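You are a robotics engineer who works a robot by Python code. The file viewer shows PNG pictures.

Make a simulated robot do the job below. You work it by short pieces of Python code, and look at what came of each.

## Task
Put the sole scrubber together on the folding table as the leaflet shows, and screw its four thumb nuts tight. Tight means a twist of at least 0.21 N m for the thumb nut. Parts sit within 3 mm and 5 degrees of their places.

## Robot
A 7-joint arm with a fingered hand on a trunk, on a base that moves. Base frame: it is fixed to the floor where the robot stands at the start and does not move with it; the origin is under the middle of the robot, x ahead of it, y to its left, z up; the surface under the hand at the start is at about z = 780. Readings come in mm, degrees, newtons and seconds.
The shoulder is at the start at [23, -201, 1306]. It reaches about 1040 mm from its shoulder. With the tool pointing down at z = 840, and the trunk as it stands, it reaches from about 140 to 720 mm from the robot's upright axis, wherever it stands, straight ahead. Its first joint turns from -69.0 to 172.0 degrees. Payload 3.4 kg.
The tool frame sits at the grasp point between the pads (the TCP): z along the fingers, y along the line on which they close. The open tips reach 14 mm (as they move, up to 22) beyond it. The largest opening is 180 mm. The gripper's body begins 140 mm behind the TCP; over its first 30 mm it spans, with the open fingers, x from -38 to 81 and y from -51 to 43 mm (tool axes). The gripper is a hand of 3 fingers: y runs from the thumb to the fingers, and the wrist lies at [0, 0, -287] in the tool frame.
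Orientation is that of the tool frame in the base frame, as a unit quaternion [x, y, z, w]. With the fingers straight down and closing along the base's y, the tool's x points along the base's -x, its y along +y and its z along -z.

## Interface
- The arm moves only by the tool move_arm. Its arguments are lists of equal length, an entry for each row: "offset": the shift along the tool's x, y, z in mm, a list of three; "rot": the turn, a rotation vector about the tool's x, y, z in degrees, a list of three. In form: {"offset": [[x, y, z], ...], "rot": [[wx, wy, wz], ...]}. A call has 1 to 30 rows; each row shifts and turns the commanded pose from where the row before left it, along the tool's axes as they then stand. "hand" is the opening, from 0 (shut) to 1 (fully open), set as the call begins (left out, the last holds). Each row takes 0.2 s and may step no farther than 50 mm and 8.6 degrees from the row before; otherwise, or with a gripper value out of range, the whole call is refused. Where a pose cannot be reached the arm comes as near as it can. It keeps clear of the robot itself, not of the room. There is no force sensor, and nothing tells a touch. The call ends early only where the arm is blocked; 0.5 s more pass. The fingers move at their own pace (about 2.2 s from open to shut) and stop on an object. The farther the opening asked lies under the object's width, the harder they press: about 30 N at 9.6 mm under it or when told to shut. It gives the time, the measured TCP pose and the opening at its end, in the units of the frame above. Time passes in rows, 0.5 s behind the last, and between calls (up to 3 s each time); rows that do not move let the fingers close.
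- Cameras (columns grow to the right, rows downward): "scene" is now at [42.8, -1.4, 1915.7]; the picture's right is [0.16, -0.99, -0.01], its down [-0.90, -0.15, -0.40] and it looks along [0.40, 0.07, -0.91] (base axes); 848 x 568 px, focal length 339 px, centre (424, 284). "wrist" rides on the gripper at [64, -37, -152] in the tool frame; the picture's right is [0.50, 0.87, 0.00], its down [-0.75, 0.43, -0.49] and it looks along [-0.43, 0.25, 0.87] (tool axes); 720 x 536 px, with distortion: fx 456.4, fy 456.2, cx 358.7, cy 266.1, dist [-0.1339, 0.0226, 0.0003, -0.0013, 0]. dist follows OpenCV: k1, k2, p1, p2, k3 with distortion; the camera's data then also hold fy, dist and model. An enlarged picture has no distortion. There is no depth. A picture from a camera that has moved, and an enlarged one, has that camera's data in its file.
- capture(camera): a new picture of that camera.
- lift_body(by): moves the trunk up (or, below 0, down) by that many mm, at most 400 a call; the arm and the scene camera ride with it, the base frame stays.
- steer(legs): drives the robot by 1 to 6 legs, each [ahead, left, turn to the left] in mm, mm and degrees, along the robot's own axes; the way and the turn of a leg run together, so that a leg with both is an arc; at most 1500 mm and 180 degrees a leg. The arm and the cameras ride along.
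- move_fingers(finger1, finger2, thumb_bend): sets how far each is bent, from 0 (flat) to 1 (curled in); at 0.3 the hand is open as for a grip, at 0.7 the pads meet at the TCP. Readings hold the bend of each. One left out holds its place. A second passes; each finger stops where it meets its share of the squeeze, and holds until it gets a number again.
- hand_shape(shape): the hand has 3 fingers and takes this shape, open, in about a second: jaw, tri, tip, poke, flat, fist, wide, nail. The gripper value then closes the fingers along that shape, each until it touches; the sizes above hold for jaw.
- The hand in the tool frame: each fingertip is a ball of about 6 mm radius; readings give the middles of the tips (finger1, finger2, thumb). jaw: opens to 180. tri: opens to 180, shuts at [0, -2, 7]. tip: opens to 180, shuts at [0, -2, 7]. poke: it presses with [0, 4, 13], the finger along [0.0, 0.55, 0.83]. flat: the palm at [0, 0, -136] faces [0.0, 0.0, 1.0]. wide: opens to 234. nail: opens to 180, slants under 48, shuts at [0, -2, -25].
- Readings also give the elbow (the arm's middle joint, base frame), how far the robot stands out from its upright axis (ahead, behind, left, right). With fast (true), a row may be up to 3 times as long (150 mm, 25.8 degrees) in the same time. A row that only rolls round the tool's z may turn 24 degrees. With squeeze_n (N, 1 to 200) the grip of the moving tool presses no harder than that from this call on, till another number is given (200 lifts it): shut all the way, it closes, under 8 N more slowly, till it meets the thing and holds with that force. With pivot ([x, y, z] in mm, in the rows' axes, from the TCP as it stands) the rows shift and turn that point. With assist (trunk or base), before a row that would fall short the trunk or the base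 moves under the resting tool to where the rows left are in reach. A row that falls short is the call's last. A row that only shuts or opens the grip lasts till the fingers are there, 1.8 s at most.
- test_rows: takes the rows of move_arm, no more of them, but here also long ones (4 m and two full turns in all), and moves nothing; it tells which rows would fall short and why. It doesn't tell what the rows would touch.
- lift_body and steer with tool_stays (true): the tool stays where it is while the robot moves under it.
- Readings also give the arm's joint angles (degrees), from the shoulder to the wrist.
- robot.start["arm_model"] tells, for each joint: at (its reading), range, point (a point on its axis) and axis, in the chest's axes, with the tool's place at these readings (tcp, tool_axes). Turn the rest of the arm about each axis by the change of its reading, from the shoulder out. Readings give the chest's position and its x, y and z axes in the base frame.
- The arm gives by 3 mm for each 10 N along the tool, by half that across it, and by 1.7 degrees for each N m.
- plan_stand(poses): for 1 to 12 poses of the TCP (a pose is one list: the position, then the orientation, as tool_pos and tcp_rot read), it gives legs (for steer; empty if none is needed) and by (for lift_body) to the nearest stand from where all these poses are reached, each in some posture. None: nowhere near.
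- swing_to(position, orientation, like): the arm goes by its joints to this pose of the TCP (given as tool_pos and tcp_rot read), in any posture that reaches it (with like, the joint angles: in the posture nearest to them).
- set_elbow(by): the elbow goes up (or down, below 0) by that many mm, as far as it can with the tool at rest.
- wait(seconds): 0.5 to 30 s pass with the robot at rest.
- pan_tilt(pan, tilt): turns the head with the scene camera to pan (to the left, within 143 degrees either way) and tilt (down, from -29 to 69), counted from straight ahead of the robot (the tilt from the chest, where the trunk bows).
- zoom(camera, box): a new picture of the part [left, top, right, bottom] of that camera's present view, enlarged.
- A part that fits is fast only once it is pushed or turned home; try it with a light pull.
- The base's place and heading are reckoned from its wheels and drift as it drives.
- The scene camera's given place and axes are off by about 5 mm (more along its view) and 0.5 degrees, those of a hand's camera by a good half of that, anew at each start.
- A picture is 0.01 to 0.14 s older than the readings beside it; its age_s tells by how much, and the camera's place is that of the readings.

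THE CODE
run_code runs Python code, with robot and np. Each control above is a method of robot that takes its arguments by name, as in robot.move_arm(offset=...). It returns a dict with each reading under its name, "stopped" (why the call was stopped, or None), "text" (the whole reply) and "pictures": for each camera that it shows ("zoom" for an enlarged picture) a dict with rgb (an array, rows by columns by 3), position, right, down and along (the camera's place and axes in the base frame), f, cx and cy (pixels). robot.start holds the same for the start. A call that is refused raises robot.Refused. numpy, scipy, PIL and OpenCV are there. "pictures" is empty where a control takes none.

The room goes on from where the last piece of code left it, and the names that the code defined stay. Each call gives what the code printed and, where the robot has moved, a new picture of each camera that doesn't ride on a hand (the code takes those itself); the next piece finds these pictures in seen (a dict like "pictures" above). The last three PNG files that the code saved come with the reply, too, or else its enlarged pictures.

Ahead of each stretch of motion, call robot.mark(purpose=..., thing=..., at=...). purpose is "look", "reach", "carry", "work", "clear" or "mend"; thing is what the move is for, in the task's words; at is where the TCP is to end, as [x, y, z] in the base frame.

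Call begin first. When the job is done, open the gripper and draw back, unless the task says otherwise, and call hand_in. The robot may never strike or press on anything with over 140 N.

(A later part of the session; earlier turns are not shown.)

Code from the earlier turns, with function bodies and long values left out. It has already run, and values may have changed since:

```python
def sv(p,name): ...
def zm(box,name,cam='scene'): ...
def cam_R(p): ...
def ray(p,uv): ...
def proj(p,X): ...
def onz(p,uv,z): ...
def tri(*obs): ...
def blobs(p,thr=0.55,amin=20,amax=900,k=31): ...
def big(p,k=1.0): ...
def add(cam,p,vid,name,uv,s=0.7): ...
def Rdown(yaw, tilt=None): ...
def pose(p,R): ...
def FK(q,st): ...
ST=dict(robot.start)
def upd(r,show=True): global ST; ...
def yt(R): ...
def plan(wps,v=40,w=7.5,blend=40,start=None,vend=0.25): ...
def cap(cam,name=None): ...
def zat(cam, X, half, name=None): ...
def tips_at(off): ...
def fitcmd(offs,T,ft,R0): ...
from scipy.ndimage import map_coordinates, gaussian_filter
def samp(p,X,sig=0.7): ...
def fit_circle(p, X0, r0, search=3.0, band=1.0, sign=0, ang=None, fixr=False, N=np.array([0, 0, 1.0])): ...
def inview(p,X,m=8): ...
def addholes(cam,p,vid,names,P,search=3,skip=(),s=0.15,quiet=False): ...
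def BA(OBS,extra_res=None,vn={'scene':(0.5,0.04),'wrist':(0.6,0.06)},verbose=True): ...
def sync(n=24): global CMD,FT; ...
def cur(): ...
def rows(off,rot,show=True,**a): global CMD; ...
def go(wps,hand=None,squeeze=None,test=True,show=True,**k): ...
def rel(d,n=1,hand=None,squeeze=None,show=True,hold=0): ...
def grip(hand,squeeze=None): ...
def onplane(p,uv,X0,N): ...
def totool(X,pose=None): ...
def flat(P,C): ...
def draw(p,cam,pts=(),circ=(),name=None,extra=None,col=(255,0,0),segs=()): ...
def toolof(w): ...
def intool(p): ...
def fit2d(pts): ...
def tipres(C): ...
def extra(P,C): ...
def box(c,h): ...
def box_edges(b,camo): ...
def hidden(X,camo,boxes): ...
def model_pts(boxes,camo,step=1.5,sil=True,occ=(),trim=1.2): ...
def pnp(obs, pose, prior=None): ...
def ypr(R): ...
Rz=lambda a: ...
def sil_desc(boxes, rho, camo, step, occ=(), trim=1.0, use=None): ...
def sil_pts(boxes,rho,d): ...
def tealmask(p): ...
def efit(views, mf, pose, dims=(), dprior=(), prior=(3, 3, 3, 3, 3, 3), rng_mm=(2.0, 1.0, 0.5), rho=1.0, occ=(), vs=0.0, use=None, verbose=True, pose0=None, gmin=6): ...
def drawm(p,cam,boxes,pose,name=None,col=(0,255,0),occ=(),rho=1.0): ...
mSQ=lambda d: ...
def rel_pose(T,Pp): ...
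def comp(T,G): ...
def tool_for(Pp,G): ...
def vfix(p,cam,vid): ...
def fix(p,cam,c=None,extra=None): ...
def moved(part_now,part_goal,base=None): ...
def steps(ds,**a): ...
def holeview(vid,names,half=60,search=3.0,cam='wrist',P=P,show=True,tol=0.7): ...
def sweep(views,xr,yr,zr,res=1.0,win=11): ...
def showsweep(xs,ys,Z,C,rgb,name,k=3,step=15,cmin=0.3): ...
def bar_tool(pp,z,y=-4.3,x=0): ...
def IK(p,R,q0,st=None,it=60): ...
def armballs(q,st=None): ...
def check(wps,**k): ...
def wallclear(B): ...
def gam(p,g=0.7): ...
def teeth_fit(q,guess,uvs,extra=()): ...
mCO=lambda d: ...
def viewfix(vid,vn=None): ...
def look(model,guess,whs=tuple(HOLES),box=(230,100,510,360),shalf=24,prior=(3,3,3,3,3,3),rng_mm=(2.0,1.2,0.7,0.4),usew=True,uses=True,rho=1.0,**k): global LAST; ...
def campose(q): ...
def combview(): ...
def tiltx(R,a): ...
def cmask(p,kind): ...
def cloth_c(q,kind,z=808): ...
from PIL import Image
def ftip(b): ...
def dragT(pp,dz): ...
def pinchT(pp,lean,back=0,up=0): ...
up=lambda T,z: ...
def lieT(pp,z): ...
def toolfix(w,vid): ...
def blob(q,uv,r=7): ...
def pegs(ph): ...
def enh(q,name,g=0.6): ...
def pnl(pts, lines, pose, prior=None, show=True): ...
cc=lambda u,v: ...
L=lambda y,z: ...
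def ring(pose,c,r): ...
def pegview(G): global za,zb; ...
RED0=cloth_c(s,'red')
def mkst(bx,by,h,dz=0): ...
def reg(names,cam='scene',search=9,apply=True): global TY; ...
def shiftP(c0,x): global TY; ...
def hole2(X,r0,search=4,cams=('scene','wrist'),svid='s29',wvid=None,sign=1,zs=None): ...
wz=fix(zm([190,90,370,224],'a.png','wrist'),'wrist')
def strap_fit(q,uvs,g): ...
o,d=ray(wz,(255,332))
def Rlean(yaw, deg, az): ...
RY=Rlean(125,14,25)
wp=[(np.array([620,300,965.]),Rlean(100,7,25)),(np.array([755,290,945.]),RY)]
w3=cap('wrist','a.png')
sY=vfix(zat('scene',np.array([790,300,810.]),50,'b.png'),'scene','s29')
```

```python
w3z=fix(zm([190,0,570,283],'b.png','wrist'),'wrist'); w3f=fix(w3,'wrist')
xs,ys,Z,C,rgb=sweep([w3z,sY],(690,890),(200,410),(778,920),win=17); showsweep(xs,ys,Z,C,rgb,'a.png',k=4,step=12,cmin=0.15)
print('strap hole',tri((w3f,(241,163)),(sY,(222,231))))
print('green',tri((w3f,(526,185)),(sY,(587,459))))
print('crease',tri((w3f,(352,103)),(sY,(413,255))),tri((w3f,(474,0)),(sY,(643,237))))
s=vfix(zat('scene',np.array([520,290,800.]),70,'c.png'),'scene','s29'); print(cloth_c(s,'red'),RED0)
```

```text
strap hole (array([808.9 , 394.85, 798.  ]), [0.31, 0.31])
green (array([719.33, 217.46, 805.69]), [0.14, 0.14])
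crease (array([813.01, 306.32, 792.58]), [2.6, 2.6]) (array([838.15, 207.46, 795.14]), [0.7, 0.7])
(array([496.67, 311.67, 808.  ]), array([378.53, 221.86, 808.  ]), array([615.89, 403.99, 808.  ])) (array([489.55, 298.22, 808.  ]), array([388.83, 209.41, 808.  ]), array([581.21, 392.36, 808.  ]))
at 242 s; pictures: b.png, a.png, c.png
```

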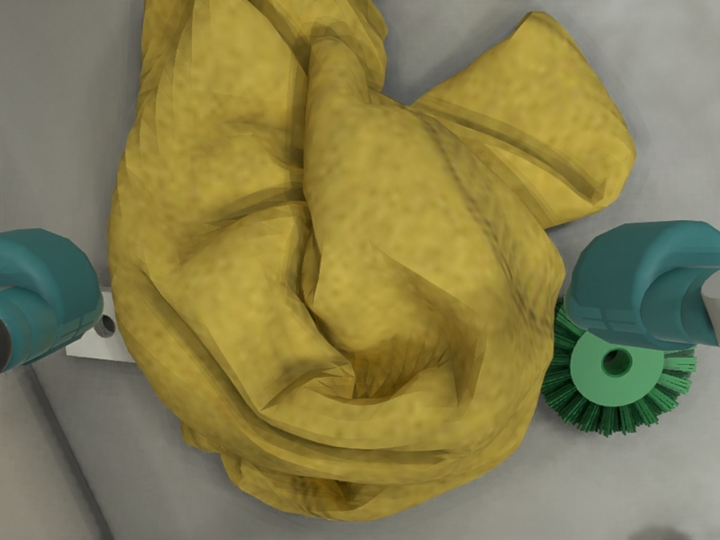

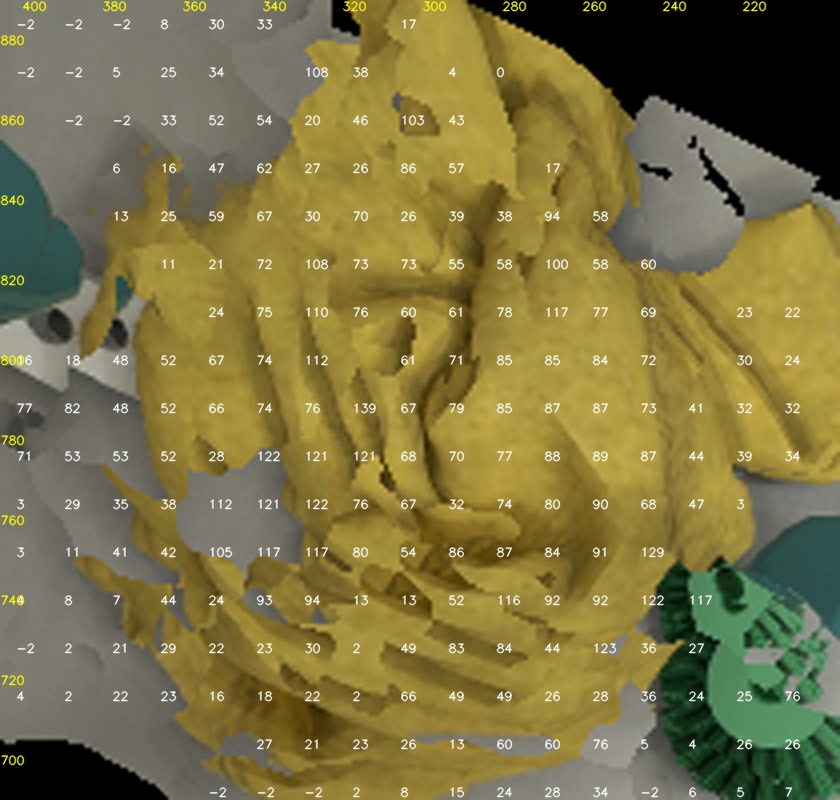

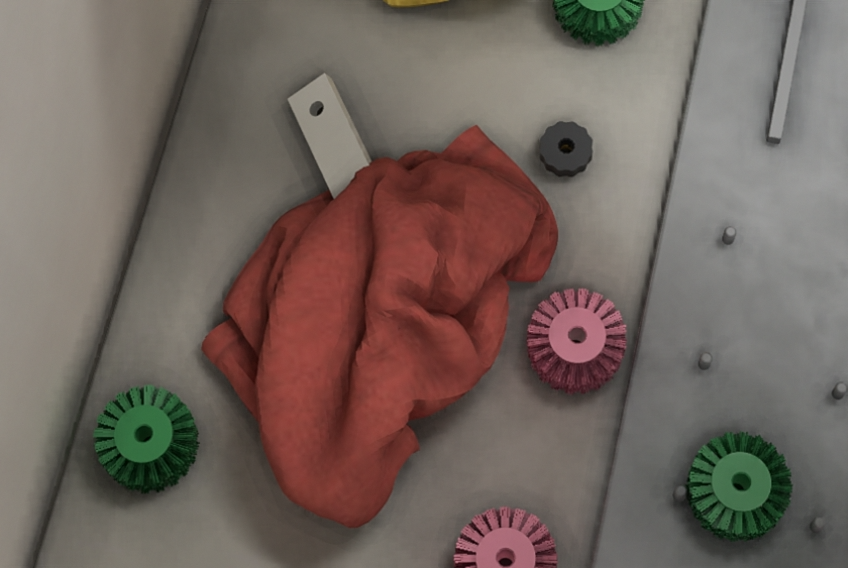

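```python
go([(np.array([783,297,836.]),RY)],v=30)
r=rel([0,0,0],1,hand=0.0,squeeze=20,hold=16)
cap('wrist','c.png')
if ST['finger_gap']<14:
    robot.mark(purpose='work',thing='yellow shirt over the parts',at=[775,300,950])
    go([(np.array([775,300,945.]),RY)],v=15)
cap('wrist','a.png'); zat('scene',np.array([770,300,810.]),60,'b.png')
```

```text
t 244.0 stop None pos [782.5, 297.4, 834.9] yaw/tilt (124.81, [5.68, -12.69, 0.0]) gap 110.3 bend [0.46, 0.45, 0.46] 
  tips [[53.1, 31.4, 7.6], [-54.5, 31.3, 7.0], [0.7, -62.2, 7.0]] 
  q [73.8, 7.5, -89.8, 59.5, -111.0, 67.8, 20.7] elb [536.5, -27.2, 1194.4] base [145.0, 188.1, 0.1] chest [150.9, 187.9, 1306.5]
  cmd [783. 297. 836.] (125.0, [5.92, -12.69, 0.0]) meas-cmd [-0.5  0.4 -1.1] [-0.19  0.02 -0.22]
t 248.1 stop None pos [782.3, 297.5, 834.9] yaw/tilt (124.81, [5.68, -12.69, 0.0]) gap 7.4 bend [0.66, 0.65, 0.69] 
  tips [[12.7, 7.0, 7.9], [-14.5, 7.1, 8.3], [0.1, -10.1, 8.2]] 
  q [73.8, 7.5, -89.8, 59.6, -111.0, 67.8, 20.7] elb [536.5, -27.2, 1194.4] base [145.0, 188.1, 0.1] chest [150.8, 187.9, 1306.5]
  cmd [783. 297. 836.] (125.0, [5.92, -12.69, 0.0]) meas-cmd [-0.7  0.5 -1.1] [-0.19  0.02 -0.22]
t 250.5 stop None pos [774.3, 299.7, 942.9] yaw/tilt (124.81, [5.68, -12.69, 0.0]) gap 8.2 bend [0.67, 0.67, 0.71] 
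  tips [[9.9, 7.1, 7.2], [-11.0, 8.8, 7.3], [-0.6, -4.7, 6.3]] 
  q [81.7, 10.0, -86.7, 67.8, -106.9, 76.7, 24.2] elb [547.5, -44.8, 1249.4] base [145.0, 188.1, 0.1] chest [151.1, 187.9, 1306.5]
  cmd [775. 300. 945.] (125.0, [5.92, -12.69, 0.0]) meas-cmd [-0.7 -0.3 -2.1] [-0.19  0.02 -0.22]
at 251 s; pictures: scene, c.png, a.png, b.png
```

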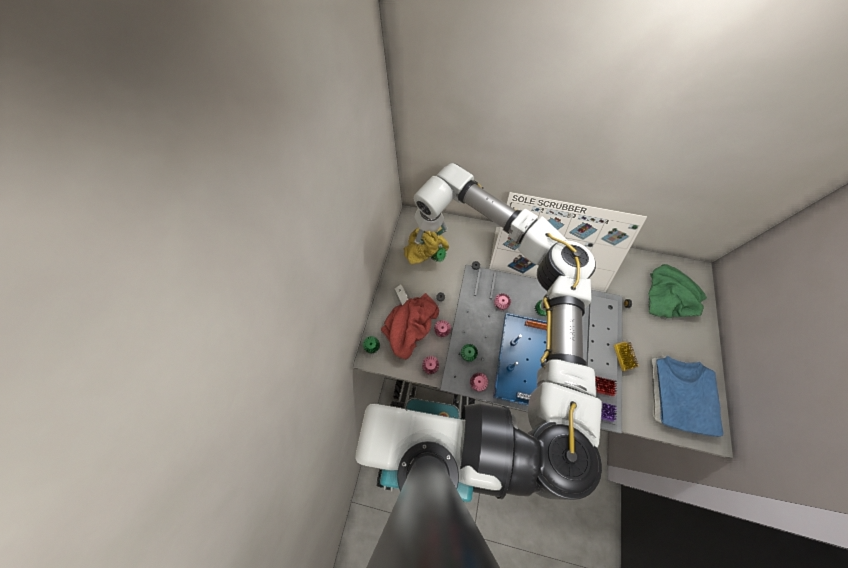

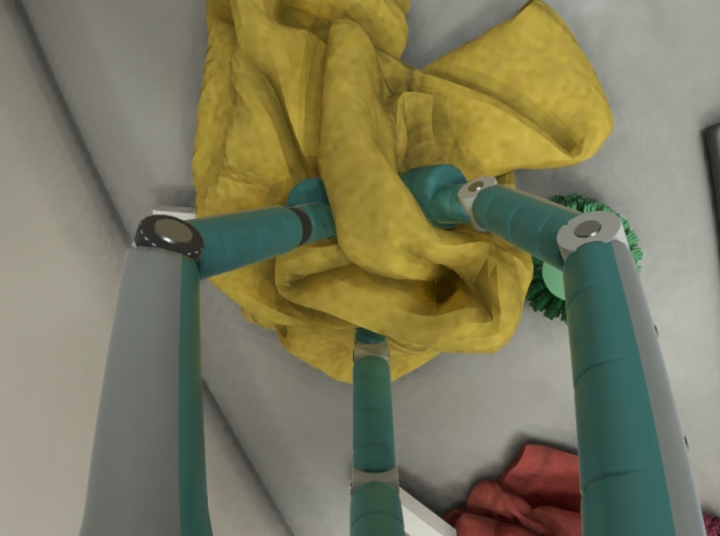

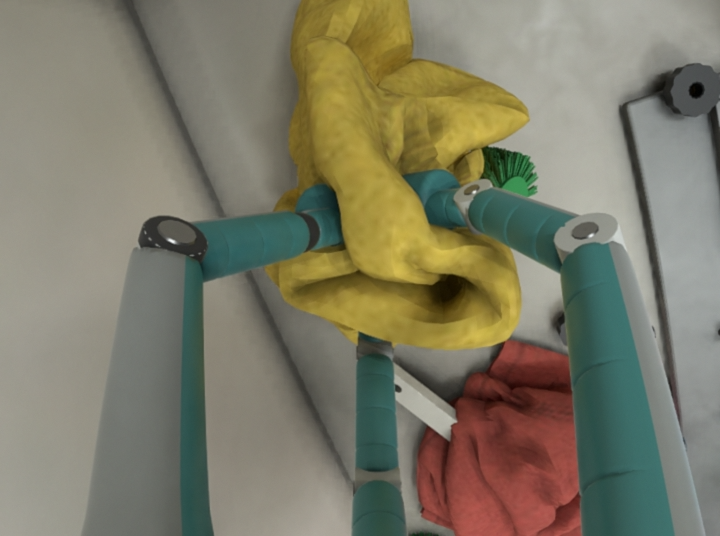

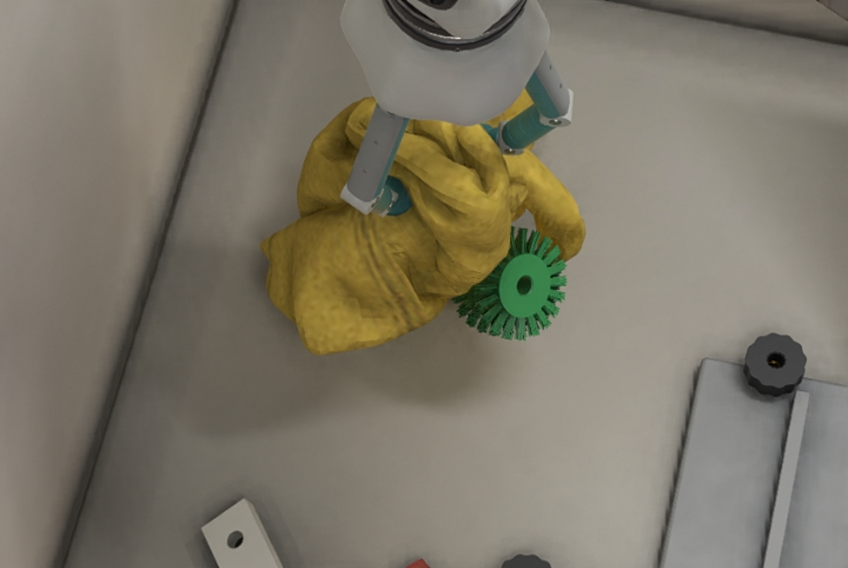

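```python
w=fix(cap('wrist'),'wrist'); wz=fix(zm([240,0,580,253],'a.png','wrist'),'wrist'); s=vfix(zat('scene',np.array([790,295,830.]),36,'b.png'),'scene','s29')
s2=vfix(zat('scene',np.array([770,300,810.]),60),'scene','s29')
print(tri((w,(515,192)),(s2,(524,285))))
sg=[np.array([[x,y,781] for y in(220,400)]) for x in(720,760,800,840,880)]+[np.array([[x,y,781] for x in(720,880)]) for y in(220,280,340,400)]
a=draw(w,None,segs=sg,col=(0,255,255)); b=draw(s2,None,segs=sg,col=(0,255,255))
Image.fromarray(np.hstack([a,b[:536]])).save('c.png')
```

```text
(array([750.51, 243.  , 862.57]), [2.66, 2.66])
at 251 s; pictures: a.png, b.png, c.png
```

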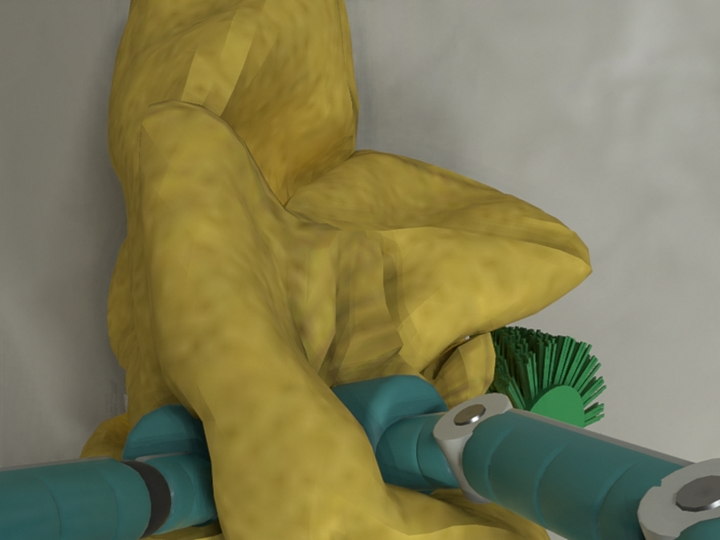

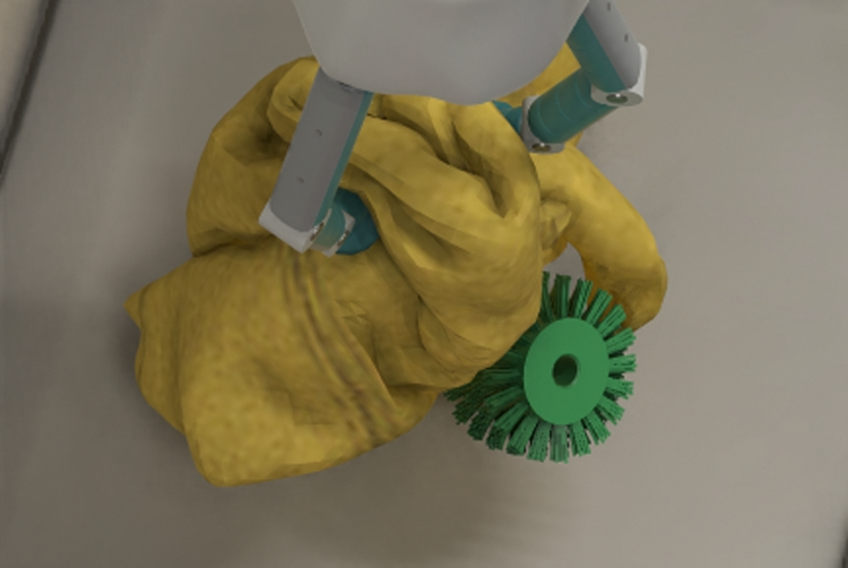

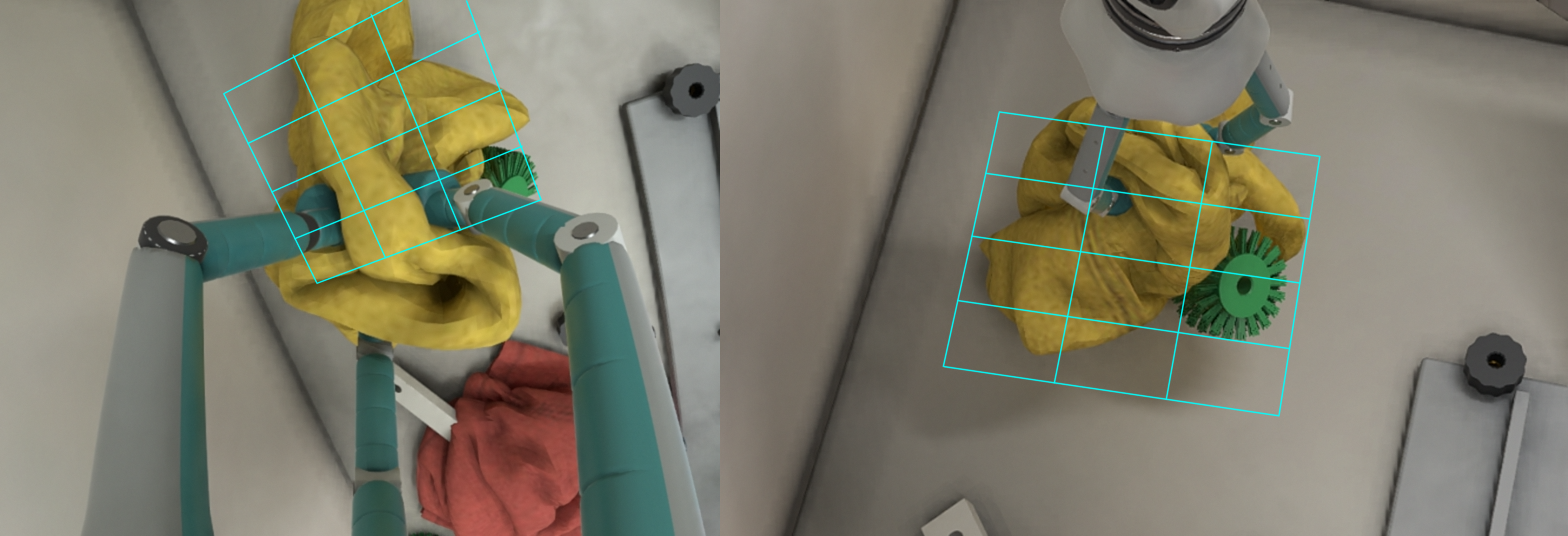

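```python
wp=[(np.array([780,285,985.]),RY),(np.array([800,180,995.]),RY)]
check(wp); go(wp,v=16,blend=20)
w=fix(cap('wrist'),'wrist'); s2=vfix(zat('scene',np.array([790,260,810.]),60),'scene','s29')
draw(w,None,segs=sg,col=(0,255,255),name='a.png'); draw(s2,None,segs=sg,col=(0,255,255),name='b.png');
```

```text
rows 6 q end [  85.   25.  -84.   75. -102.   79.   15.] err 0.1 clear {'right': (527, 'elbow'), 'left': (117, 'hand'), 'far': (114, 'cam'), 'table': (296, 'hand')} | every row is in reach
t 254.1 stop None pos [799.8, 181.1, 994.9] yaw/tilt (124.81, [5.68, -12.69, 0.0]) gap 8.2 bend [0.67, 0.67, 0.71] 
  tips [[9.9, 7.1, 7.2], [-11.0, 8.8, 7.3], [-0.6, -4.7, 6.3]] 
  q [84.7, 24.4, -83.9, 74.6, -102.5, 79.5, 15.6] elb [531.6, -139.2, 1272.3] base [145.0, 188.1, 0.1] chest [150.7, 186.1, 1306.5]
  cmd [800. 180. 995.] (125.0, [5.92, -12.69, 0.0]) meas-cmd [-0.2  1.1 -0.1] [-0.19  0.02 -0.22]
at 255 s; pictures: scene, a.png, b.png
```

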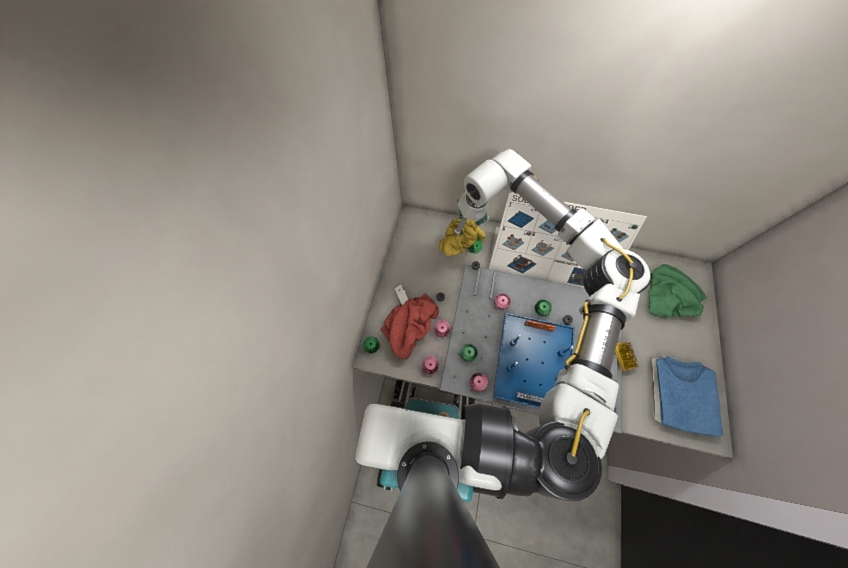

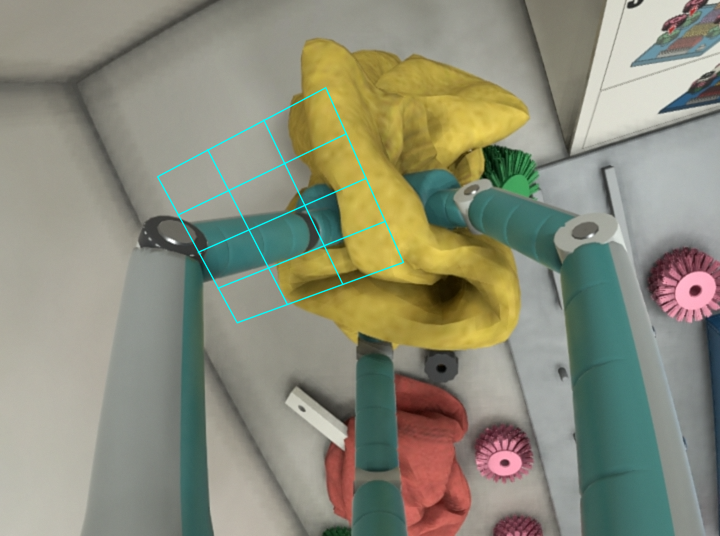

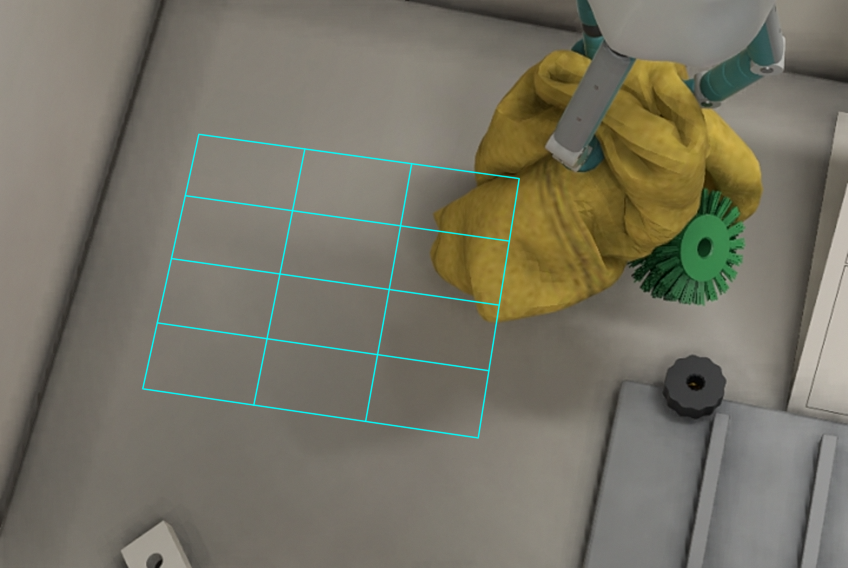

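```python
z=zm([460,0,720,194],'a.png','wrist'); enh(z,'a.png',0.7)
z=zm([475,180,560,290],'b.png'); enh(z,'b.png',0.7)
z=zm([590,200,760,340],'c.png'); enh(z,'c.png',0.7)
```

```text
at 260 s; pictures: a.png, b.png, c.png
```

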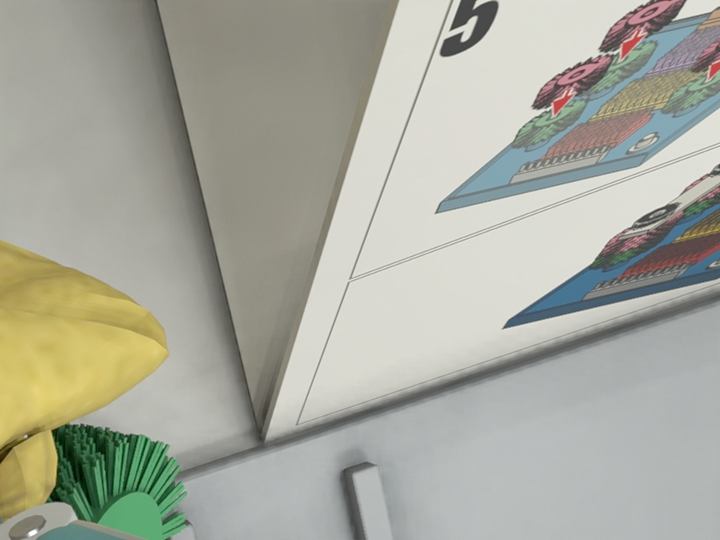

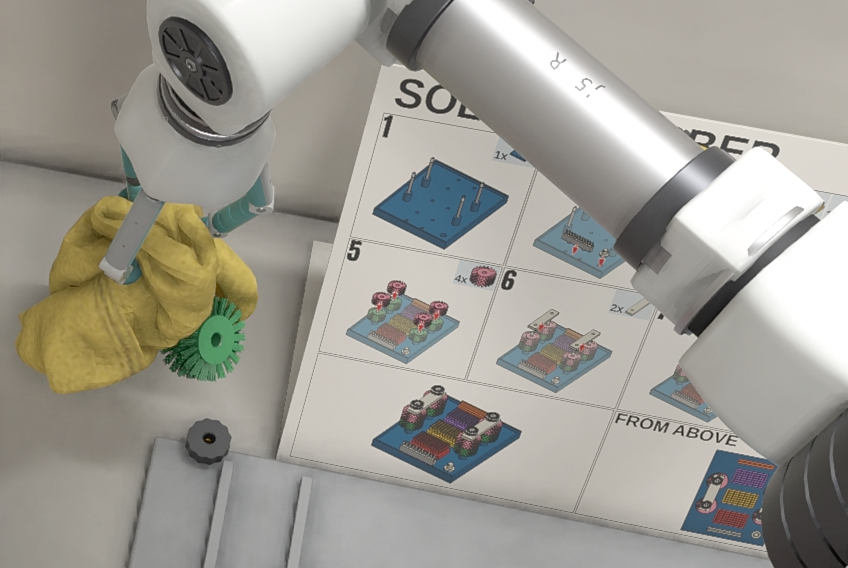

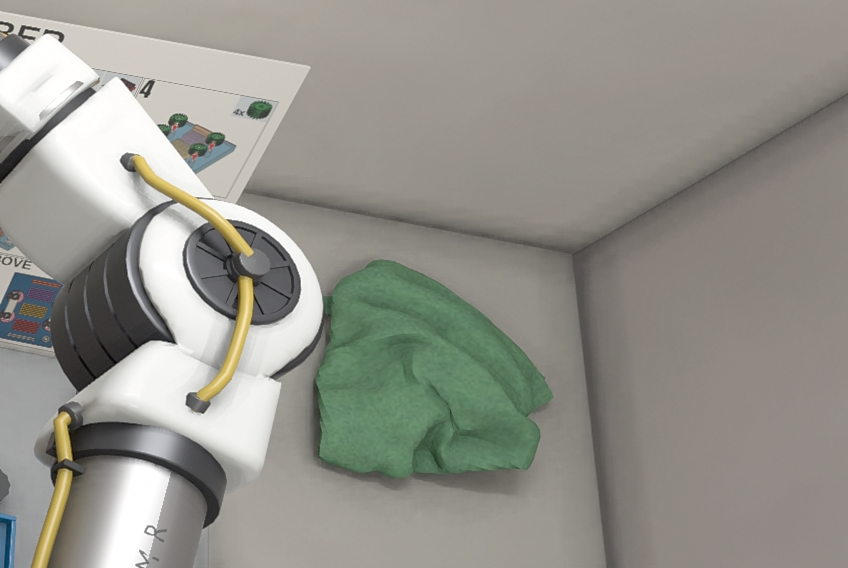

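```python
robot.mark(purpose='look',thing='white plug (in the yellow shirt?)',at=[770,275,1000])
R2=Rlean(225,12,25)
wp=[(np.array([775,262,1000.]),Rlean(175,13,25)),(np.array([765,270,1000.]),R2)]
check(wp); go(wp,v=16,w=6,blend=20)
w=cap('wrist','a.png'); s2=vfix(zat('scene',np.array([775,275,900.]),42,'b.png'),'scene','s29')
```

```text
rows 16 q end [ 88.  14. -89.  72. -99.  79. -76.] err 0.0 clear {'right': (530, 'elbow'), 'left': (78, 'cam'), 'far': (115, 'cam'), 'table': (331, 'hand')} | every row is in reach
t 264.3 stop None pos [764.7, 269.1, 998.7] yaw/tilt (-135.22, [4.88, -10.65, 0.0]) gap 7.4 bend [0.69, 0.67, 0.72] 
  tips [[3.5, 10.2, 6.1], [-14.8, 2.3, 7.2], [0.1, -3.2, 5.7]] 
  q [88.4, 14.0, -89.0, 72.1, -99.0, 80.1, -76.1] elb [546.4, -71.7, 1290.0] base [145.0, 188.1, 0.1] chest [151.9, 187.0, 1306.7]
  cmd [ 765.  270. 1000.] (-135.0, [5.07, -10.88, 0.0]) meas-cmd [-0.3 -0.9 -1.3] [-0.15  0.25 -0.22]
at 265 s; pictures: scene, a.png, b.png
```

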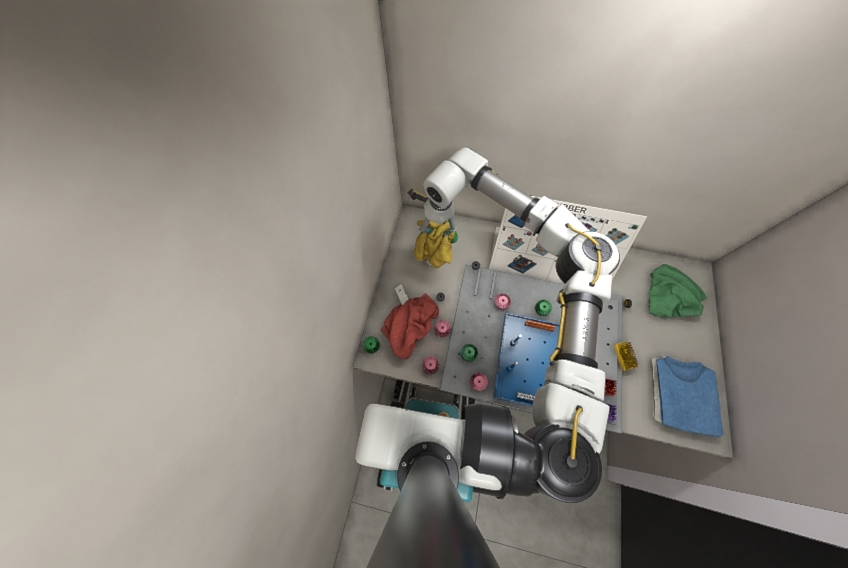

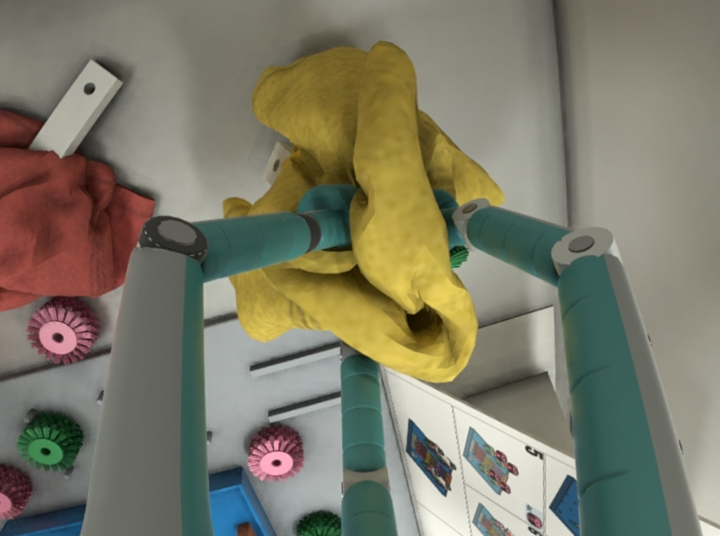

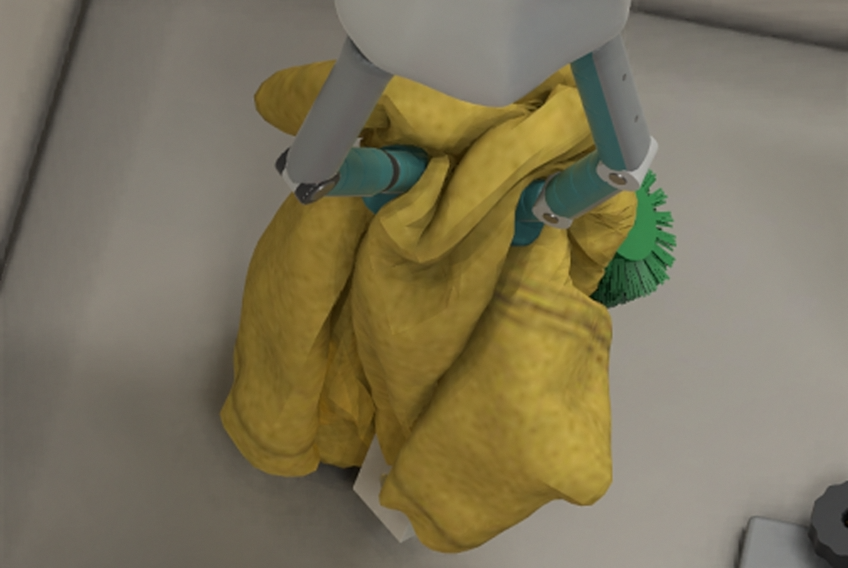

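```python
z=zm([470,280,640,406],'a.png','wrist'); enh(z,'a.png',0.7)
z=zm([590,330,750,465],'b.png'); enh(z,'b.png',0.7)
z=zm([600,235,740,345],'c.png'); enh(z,'c.png',0.7)
```

```text
at 265 s; pictures: a.png, b.png, c.png
```

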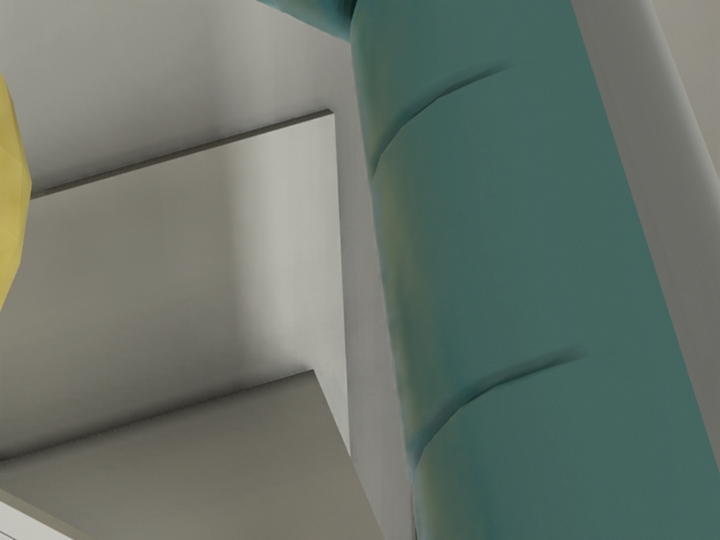

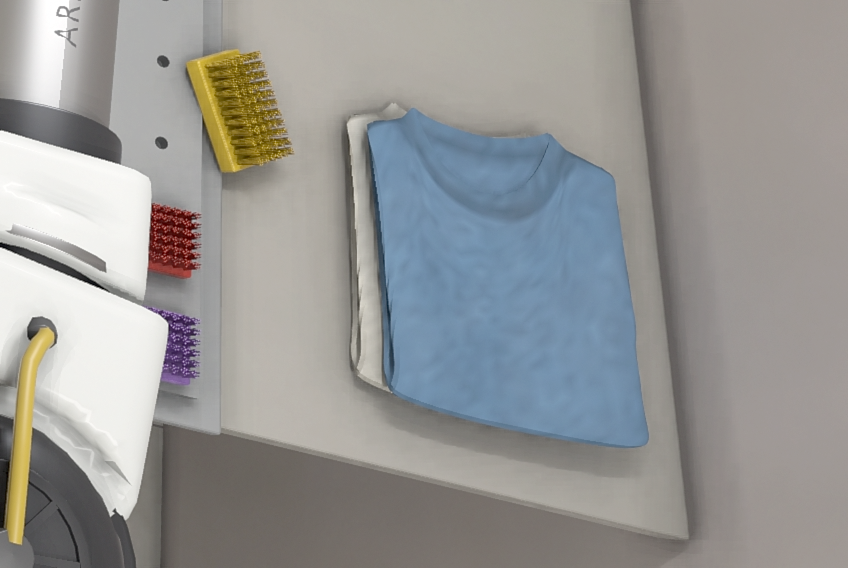

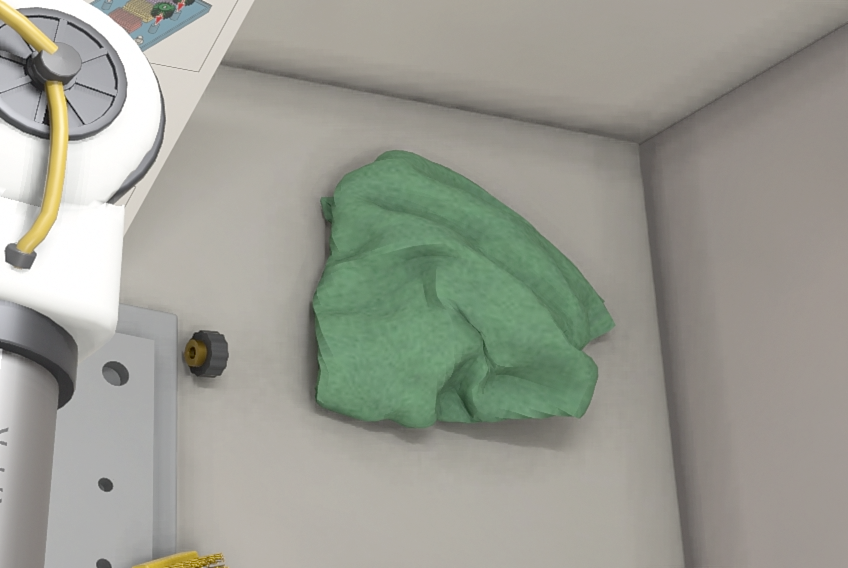

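```python
wz=fix(zm([210,100,370,219],'a.png','wrist'),'wrist'); s2=vfix(zat('scene',np.array([740,275,830.]),24,'b.png'),'scene','s29')
z=zm([655,350,735,440],'c.png'); g=z['rgb'].astype(float)[...,2]; g=gaussian_filter(g,2.5); m=gaussian_filter(g,40); Image.fromarray(np.clip(128+(g-m)*9,0,255).astype(np.uint8)).save('c.png')
```

```text
at 265 s; pictures: a.png, b.png, c.png
```

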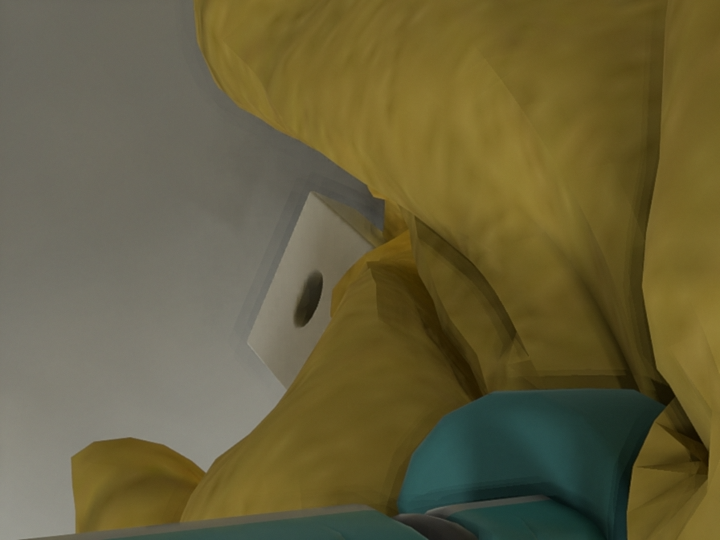

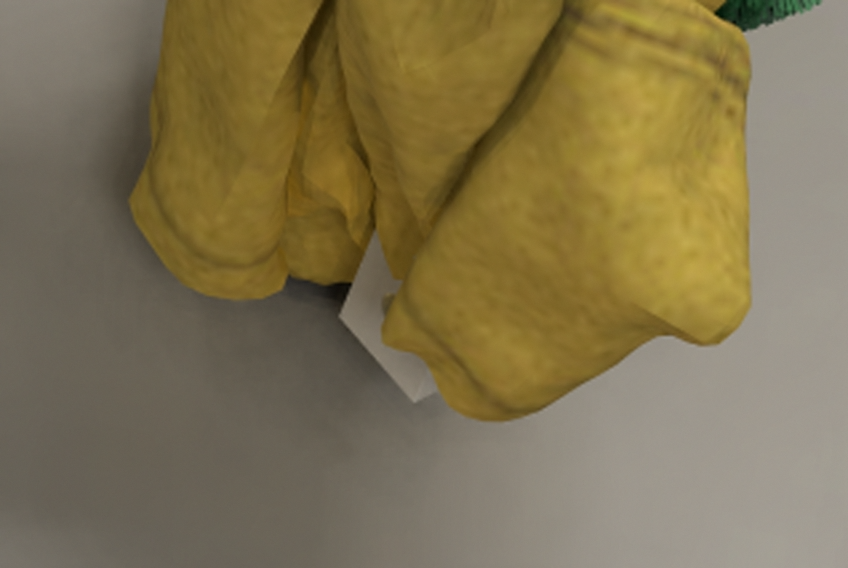

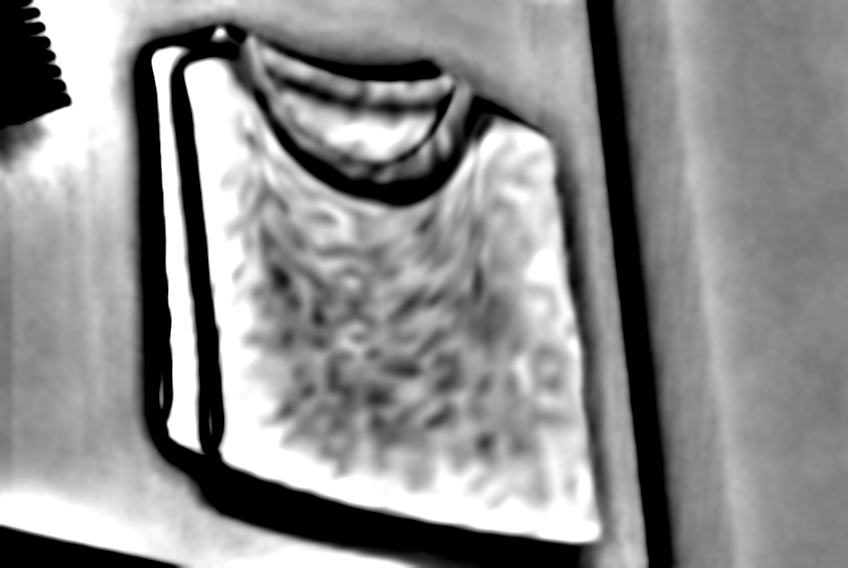

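```python
print(tri((wz,(313,192)),(s2,(340,317))),tri((wz,(248,342)),(s2,(415,401))))
s3=vfix(zat('scene',np.array([775,275,900.]),42,'b.png'),'scene','s29'); w=fix(cap('wrist'),'wrist')
print(tri((w,(462,255)),(s3,(625,295))))
print(ST['fingertips'])
```

```text
(array([736.12, 293.95, 815.77]), [0.08, 0.08]) (array([717.53, 273.83, 816.15]), [0.26, 0.26])
(array([818.75, 198.59, 870.74]), [18.81, 18.81])
[[3.5, 10.2, 6.1], [-14.8, 2.3, 7.2], [0.1, -3.2, 5.7]]
at 265 s; pictures: b.png
```

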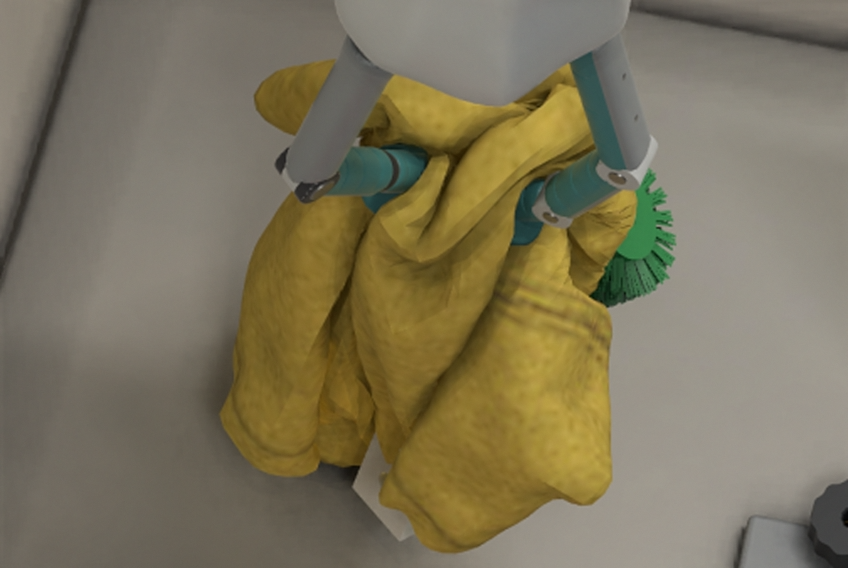

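```python
R3=Rlean(312,8,25)
wp=[(np.array([770,265,1025.]),R3)]
check(wp); go(wp,v=16,w=6)
w=cap('wrist','a.png'); s2=vfix(zat('scene',np.array([775,275,915.]),42,'b.png'),'scene','s29')
```

```text
rows 14 q end [  91.   12.  -90.   67.  -93.   83. -167.] err 0.0 clear {'right': (596, 'elbow'), 'left': (77, 'cam'), 'far': (145, 'wrist'), 'table': (338, 'hand')} | every row is in reach
t 269.1 stop None pos [769.0, 264.4, 1023.9] yaw/tilt (-48.04, [3.65, -7.03, 0.0]) gap 5.8 bend [0.71, 0.68, 0.73] 
  tips [[-5.2, 13.1, 3.2], [-15.8, -5.1, 5.6], [0.2, -1.3, 5.2]] 
  q [91.3, 12.1, -89.8, 66.3, -93.4, 83.6, -167.4] elb [547.6, -56.9, 1309.7] base [145.0, 188.1, 0.1] chest [152.0, 187.0, 1306.7]
  cmd [ 770.  265. 1025.] (-48.0, [3.38, -7.25, 0.0]) meas-cmd [-1.  -0.6 -1.1] [ 0.27  0.23 -0.02]
at 270 s; pictures: scene, a.png, b.png
```

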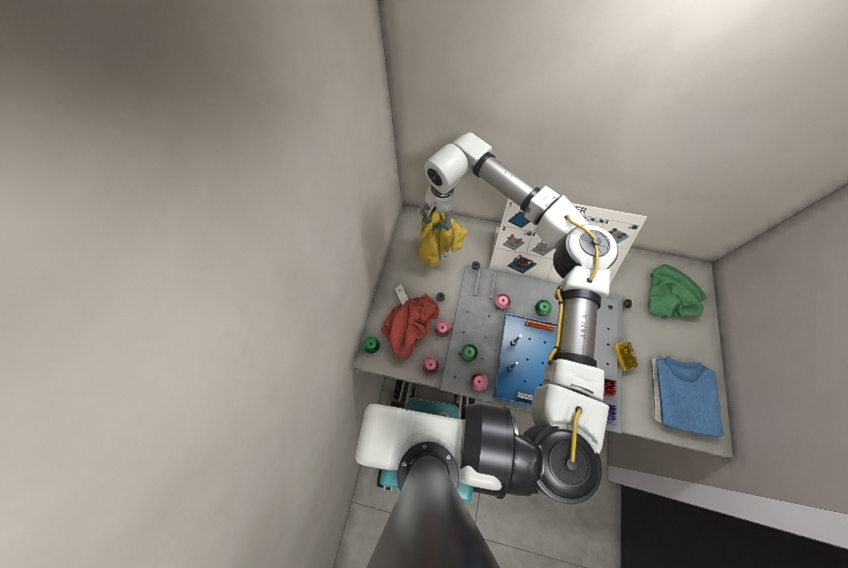

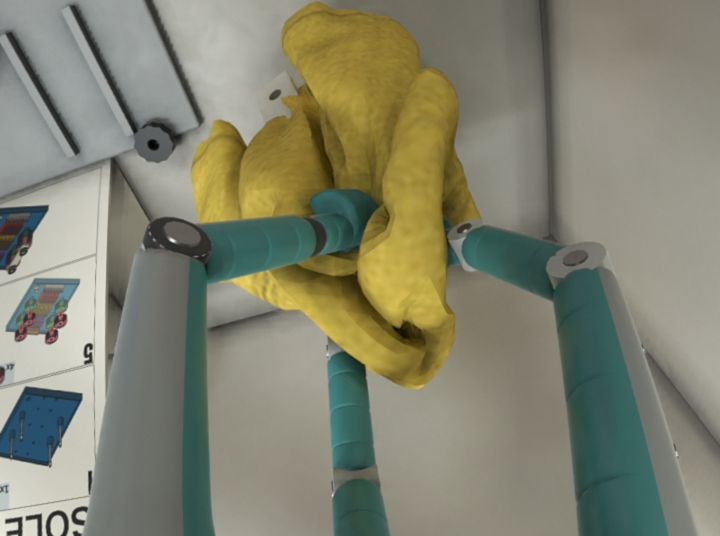

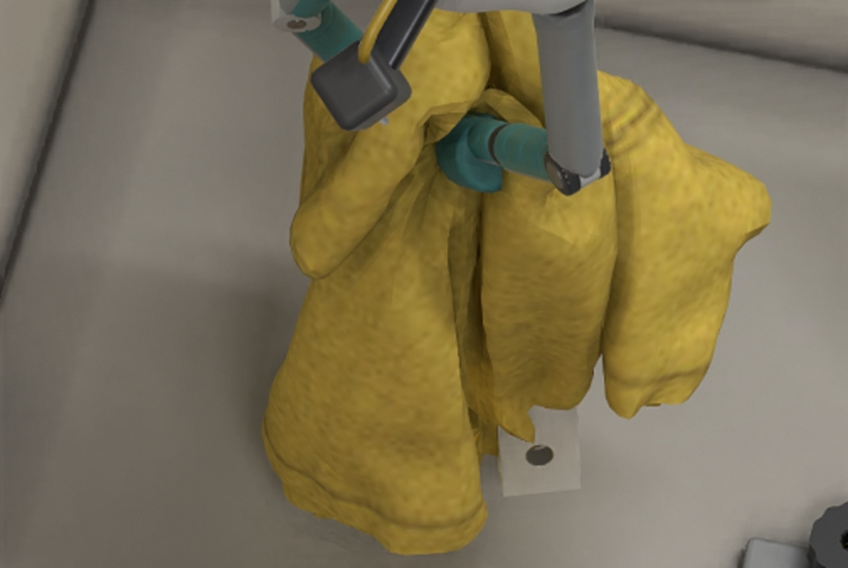

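```python
robot.mark(purpose='carry',thing='yellow shirt',at=[800,262,850])
R4=Rlean(185,14,25)
wp=[(np.array([762,300,1015.]),R4)]
go(wp,v=16,w=6.5)
w=fix(cap('wrist','a.png'),'wrist'); s2=vfix(zat('scene',np.array([775,285,900.]),42,'b.png'),'scene','s29')
```

```text
t 274.6 stop None pos [762.9, 300.0, 1014.0] yaw/tilt (-174.92, [5.73, -12.51, 0.0]) gap 5.5 bend [0.72, 0.68, 0.73] 
  tips [[-6.1, 12.2, 2.2], [-14.5, -3.7, 6.2], [0.2, -1.3, 5.2]] 
  q [88.7, 11.2, -87.2, 71.9, -100.8, 80.6, -33.8] elb [551.7, -53.0, 1294.9] base [145.0, 188.1, 0.1] chest [151.9, 187.3, 1306.7]
  cmd [ 762.  300. 1015.] (-175.0, [5.92, -12.69, 0.0]) meas-cmd [ 0.9  0.  -1. ] [-0.21  0.17  0.07]
at 275 s; pictures: scene, a.png, b.png
```

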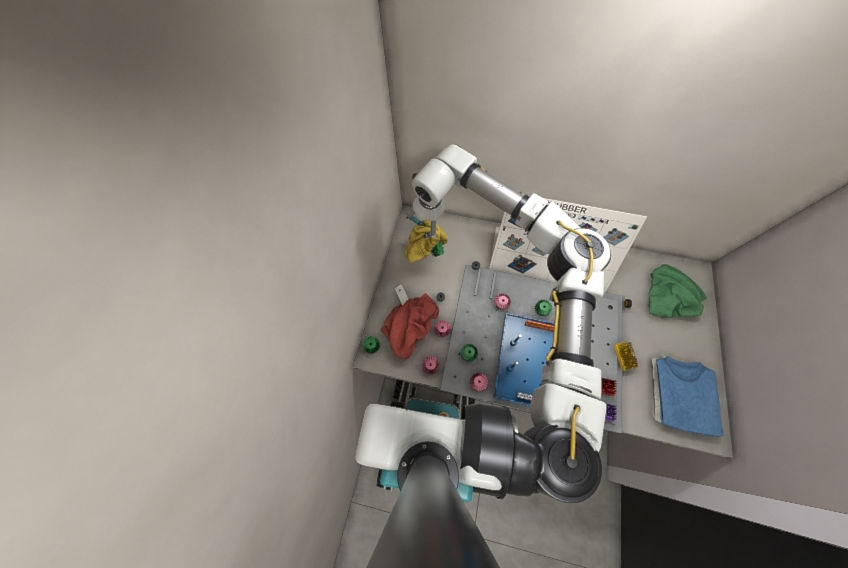

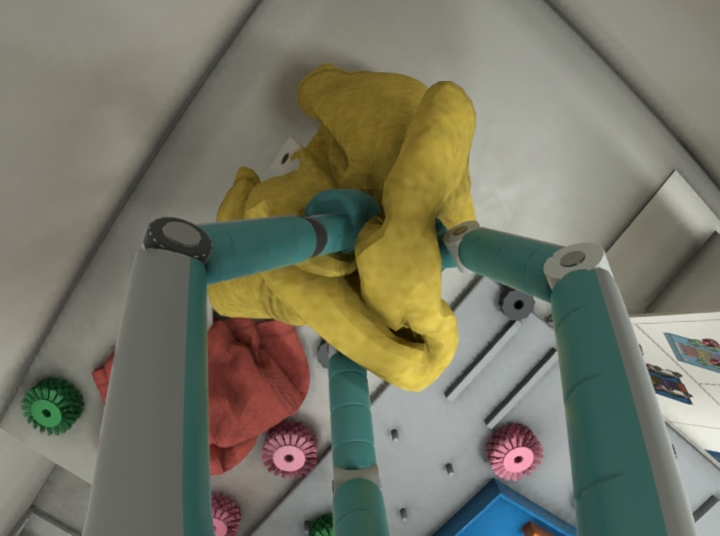

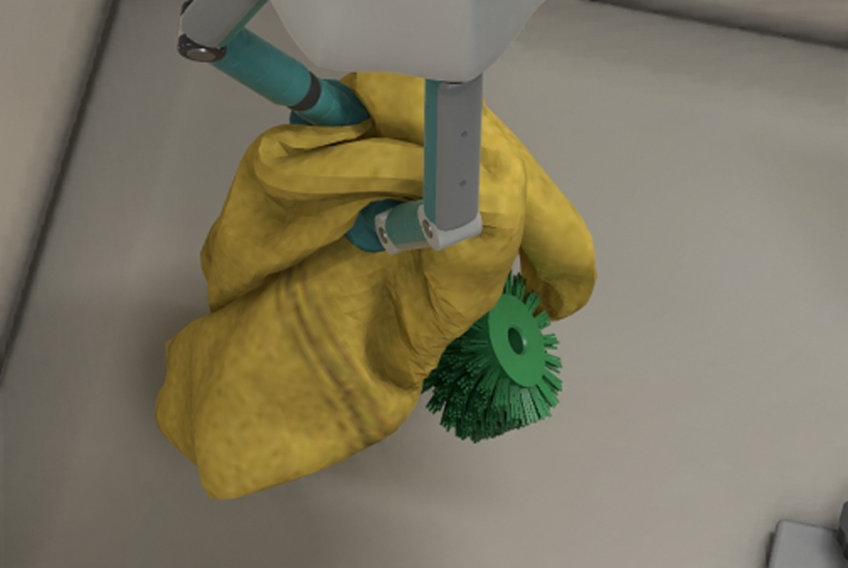

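```python
E=onz(w,(283,150),822); print(E, E-CMD[0]); print(tri((w,(283,150)),(s2,(200,300))))
R5=Rlean(252,14,25)
wp=[(np.array([762,300,985.]),R5),(np.array([765,298,965.]),R5)]
check(wp); go(wp,v=14,w=6,blend=10)
w=fix(cap('wrist','a.png'),'wrist'); s2=vfix(zat('scene',np.array([765,290,860.]),42,'b.png'),'scene','s29')
```

```text
[752.47 357.59 822.  ] [  -9.53   57.59 -193.  ]
(array([758.49, 356.1 , 897.71]), [4.41, 4.41])
rows 12 q end [  87.   11.  -92.   71. -101.   74. -100.] err 0.1 clear {'right': (616, 'elbow'), 'left': (48, 'cam'), 'far': (175, 'wrist'), 'table': (301, 'hand')} | every row is in reach
t 278.3 stop None pos [766.3, 297.3, 963.5] yaw/tilt (-107.78, [6.04, -12.37, 0.0]) gap 1.3 bend [0.73, 0.7, 0.74] 
  tips [[-12.1, 13.0, 0.7], [-13.9, -8.7, 5.3], [0.1, 2.7, 4.3]] 
  q [86.9, 11.1, -92.0, 70.8, -100.9, 74.8, -100.9] elb [547.9, -51.9, 1281.6] base [145.0, 188.1, 0.1] chest [151.9, 187.2, 1306.7]
  cmd [765. 298. 965.] (-108.0, [5.92, -12.69, 0.0]) meas-cmd [ 1.3 -0.7 -1.5] [0.07 0.29 0.24]
at 279 s; pictures: scene, a.png, b.png
```

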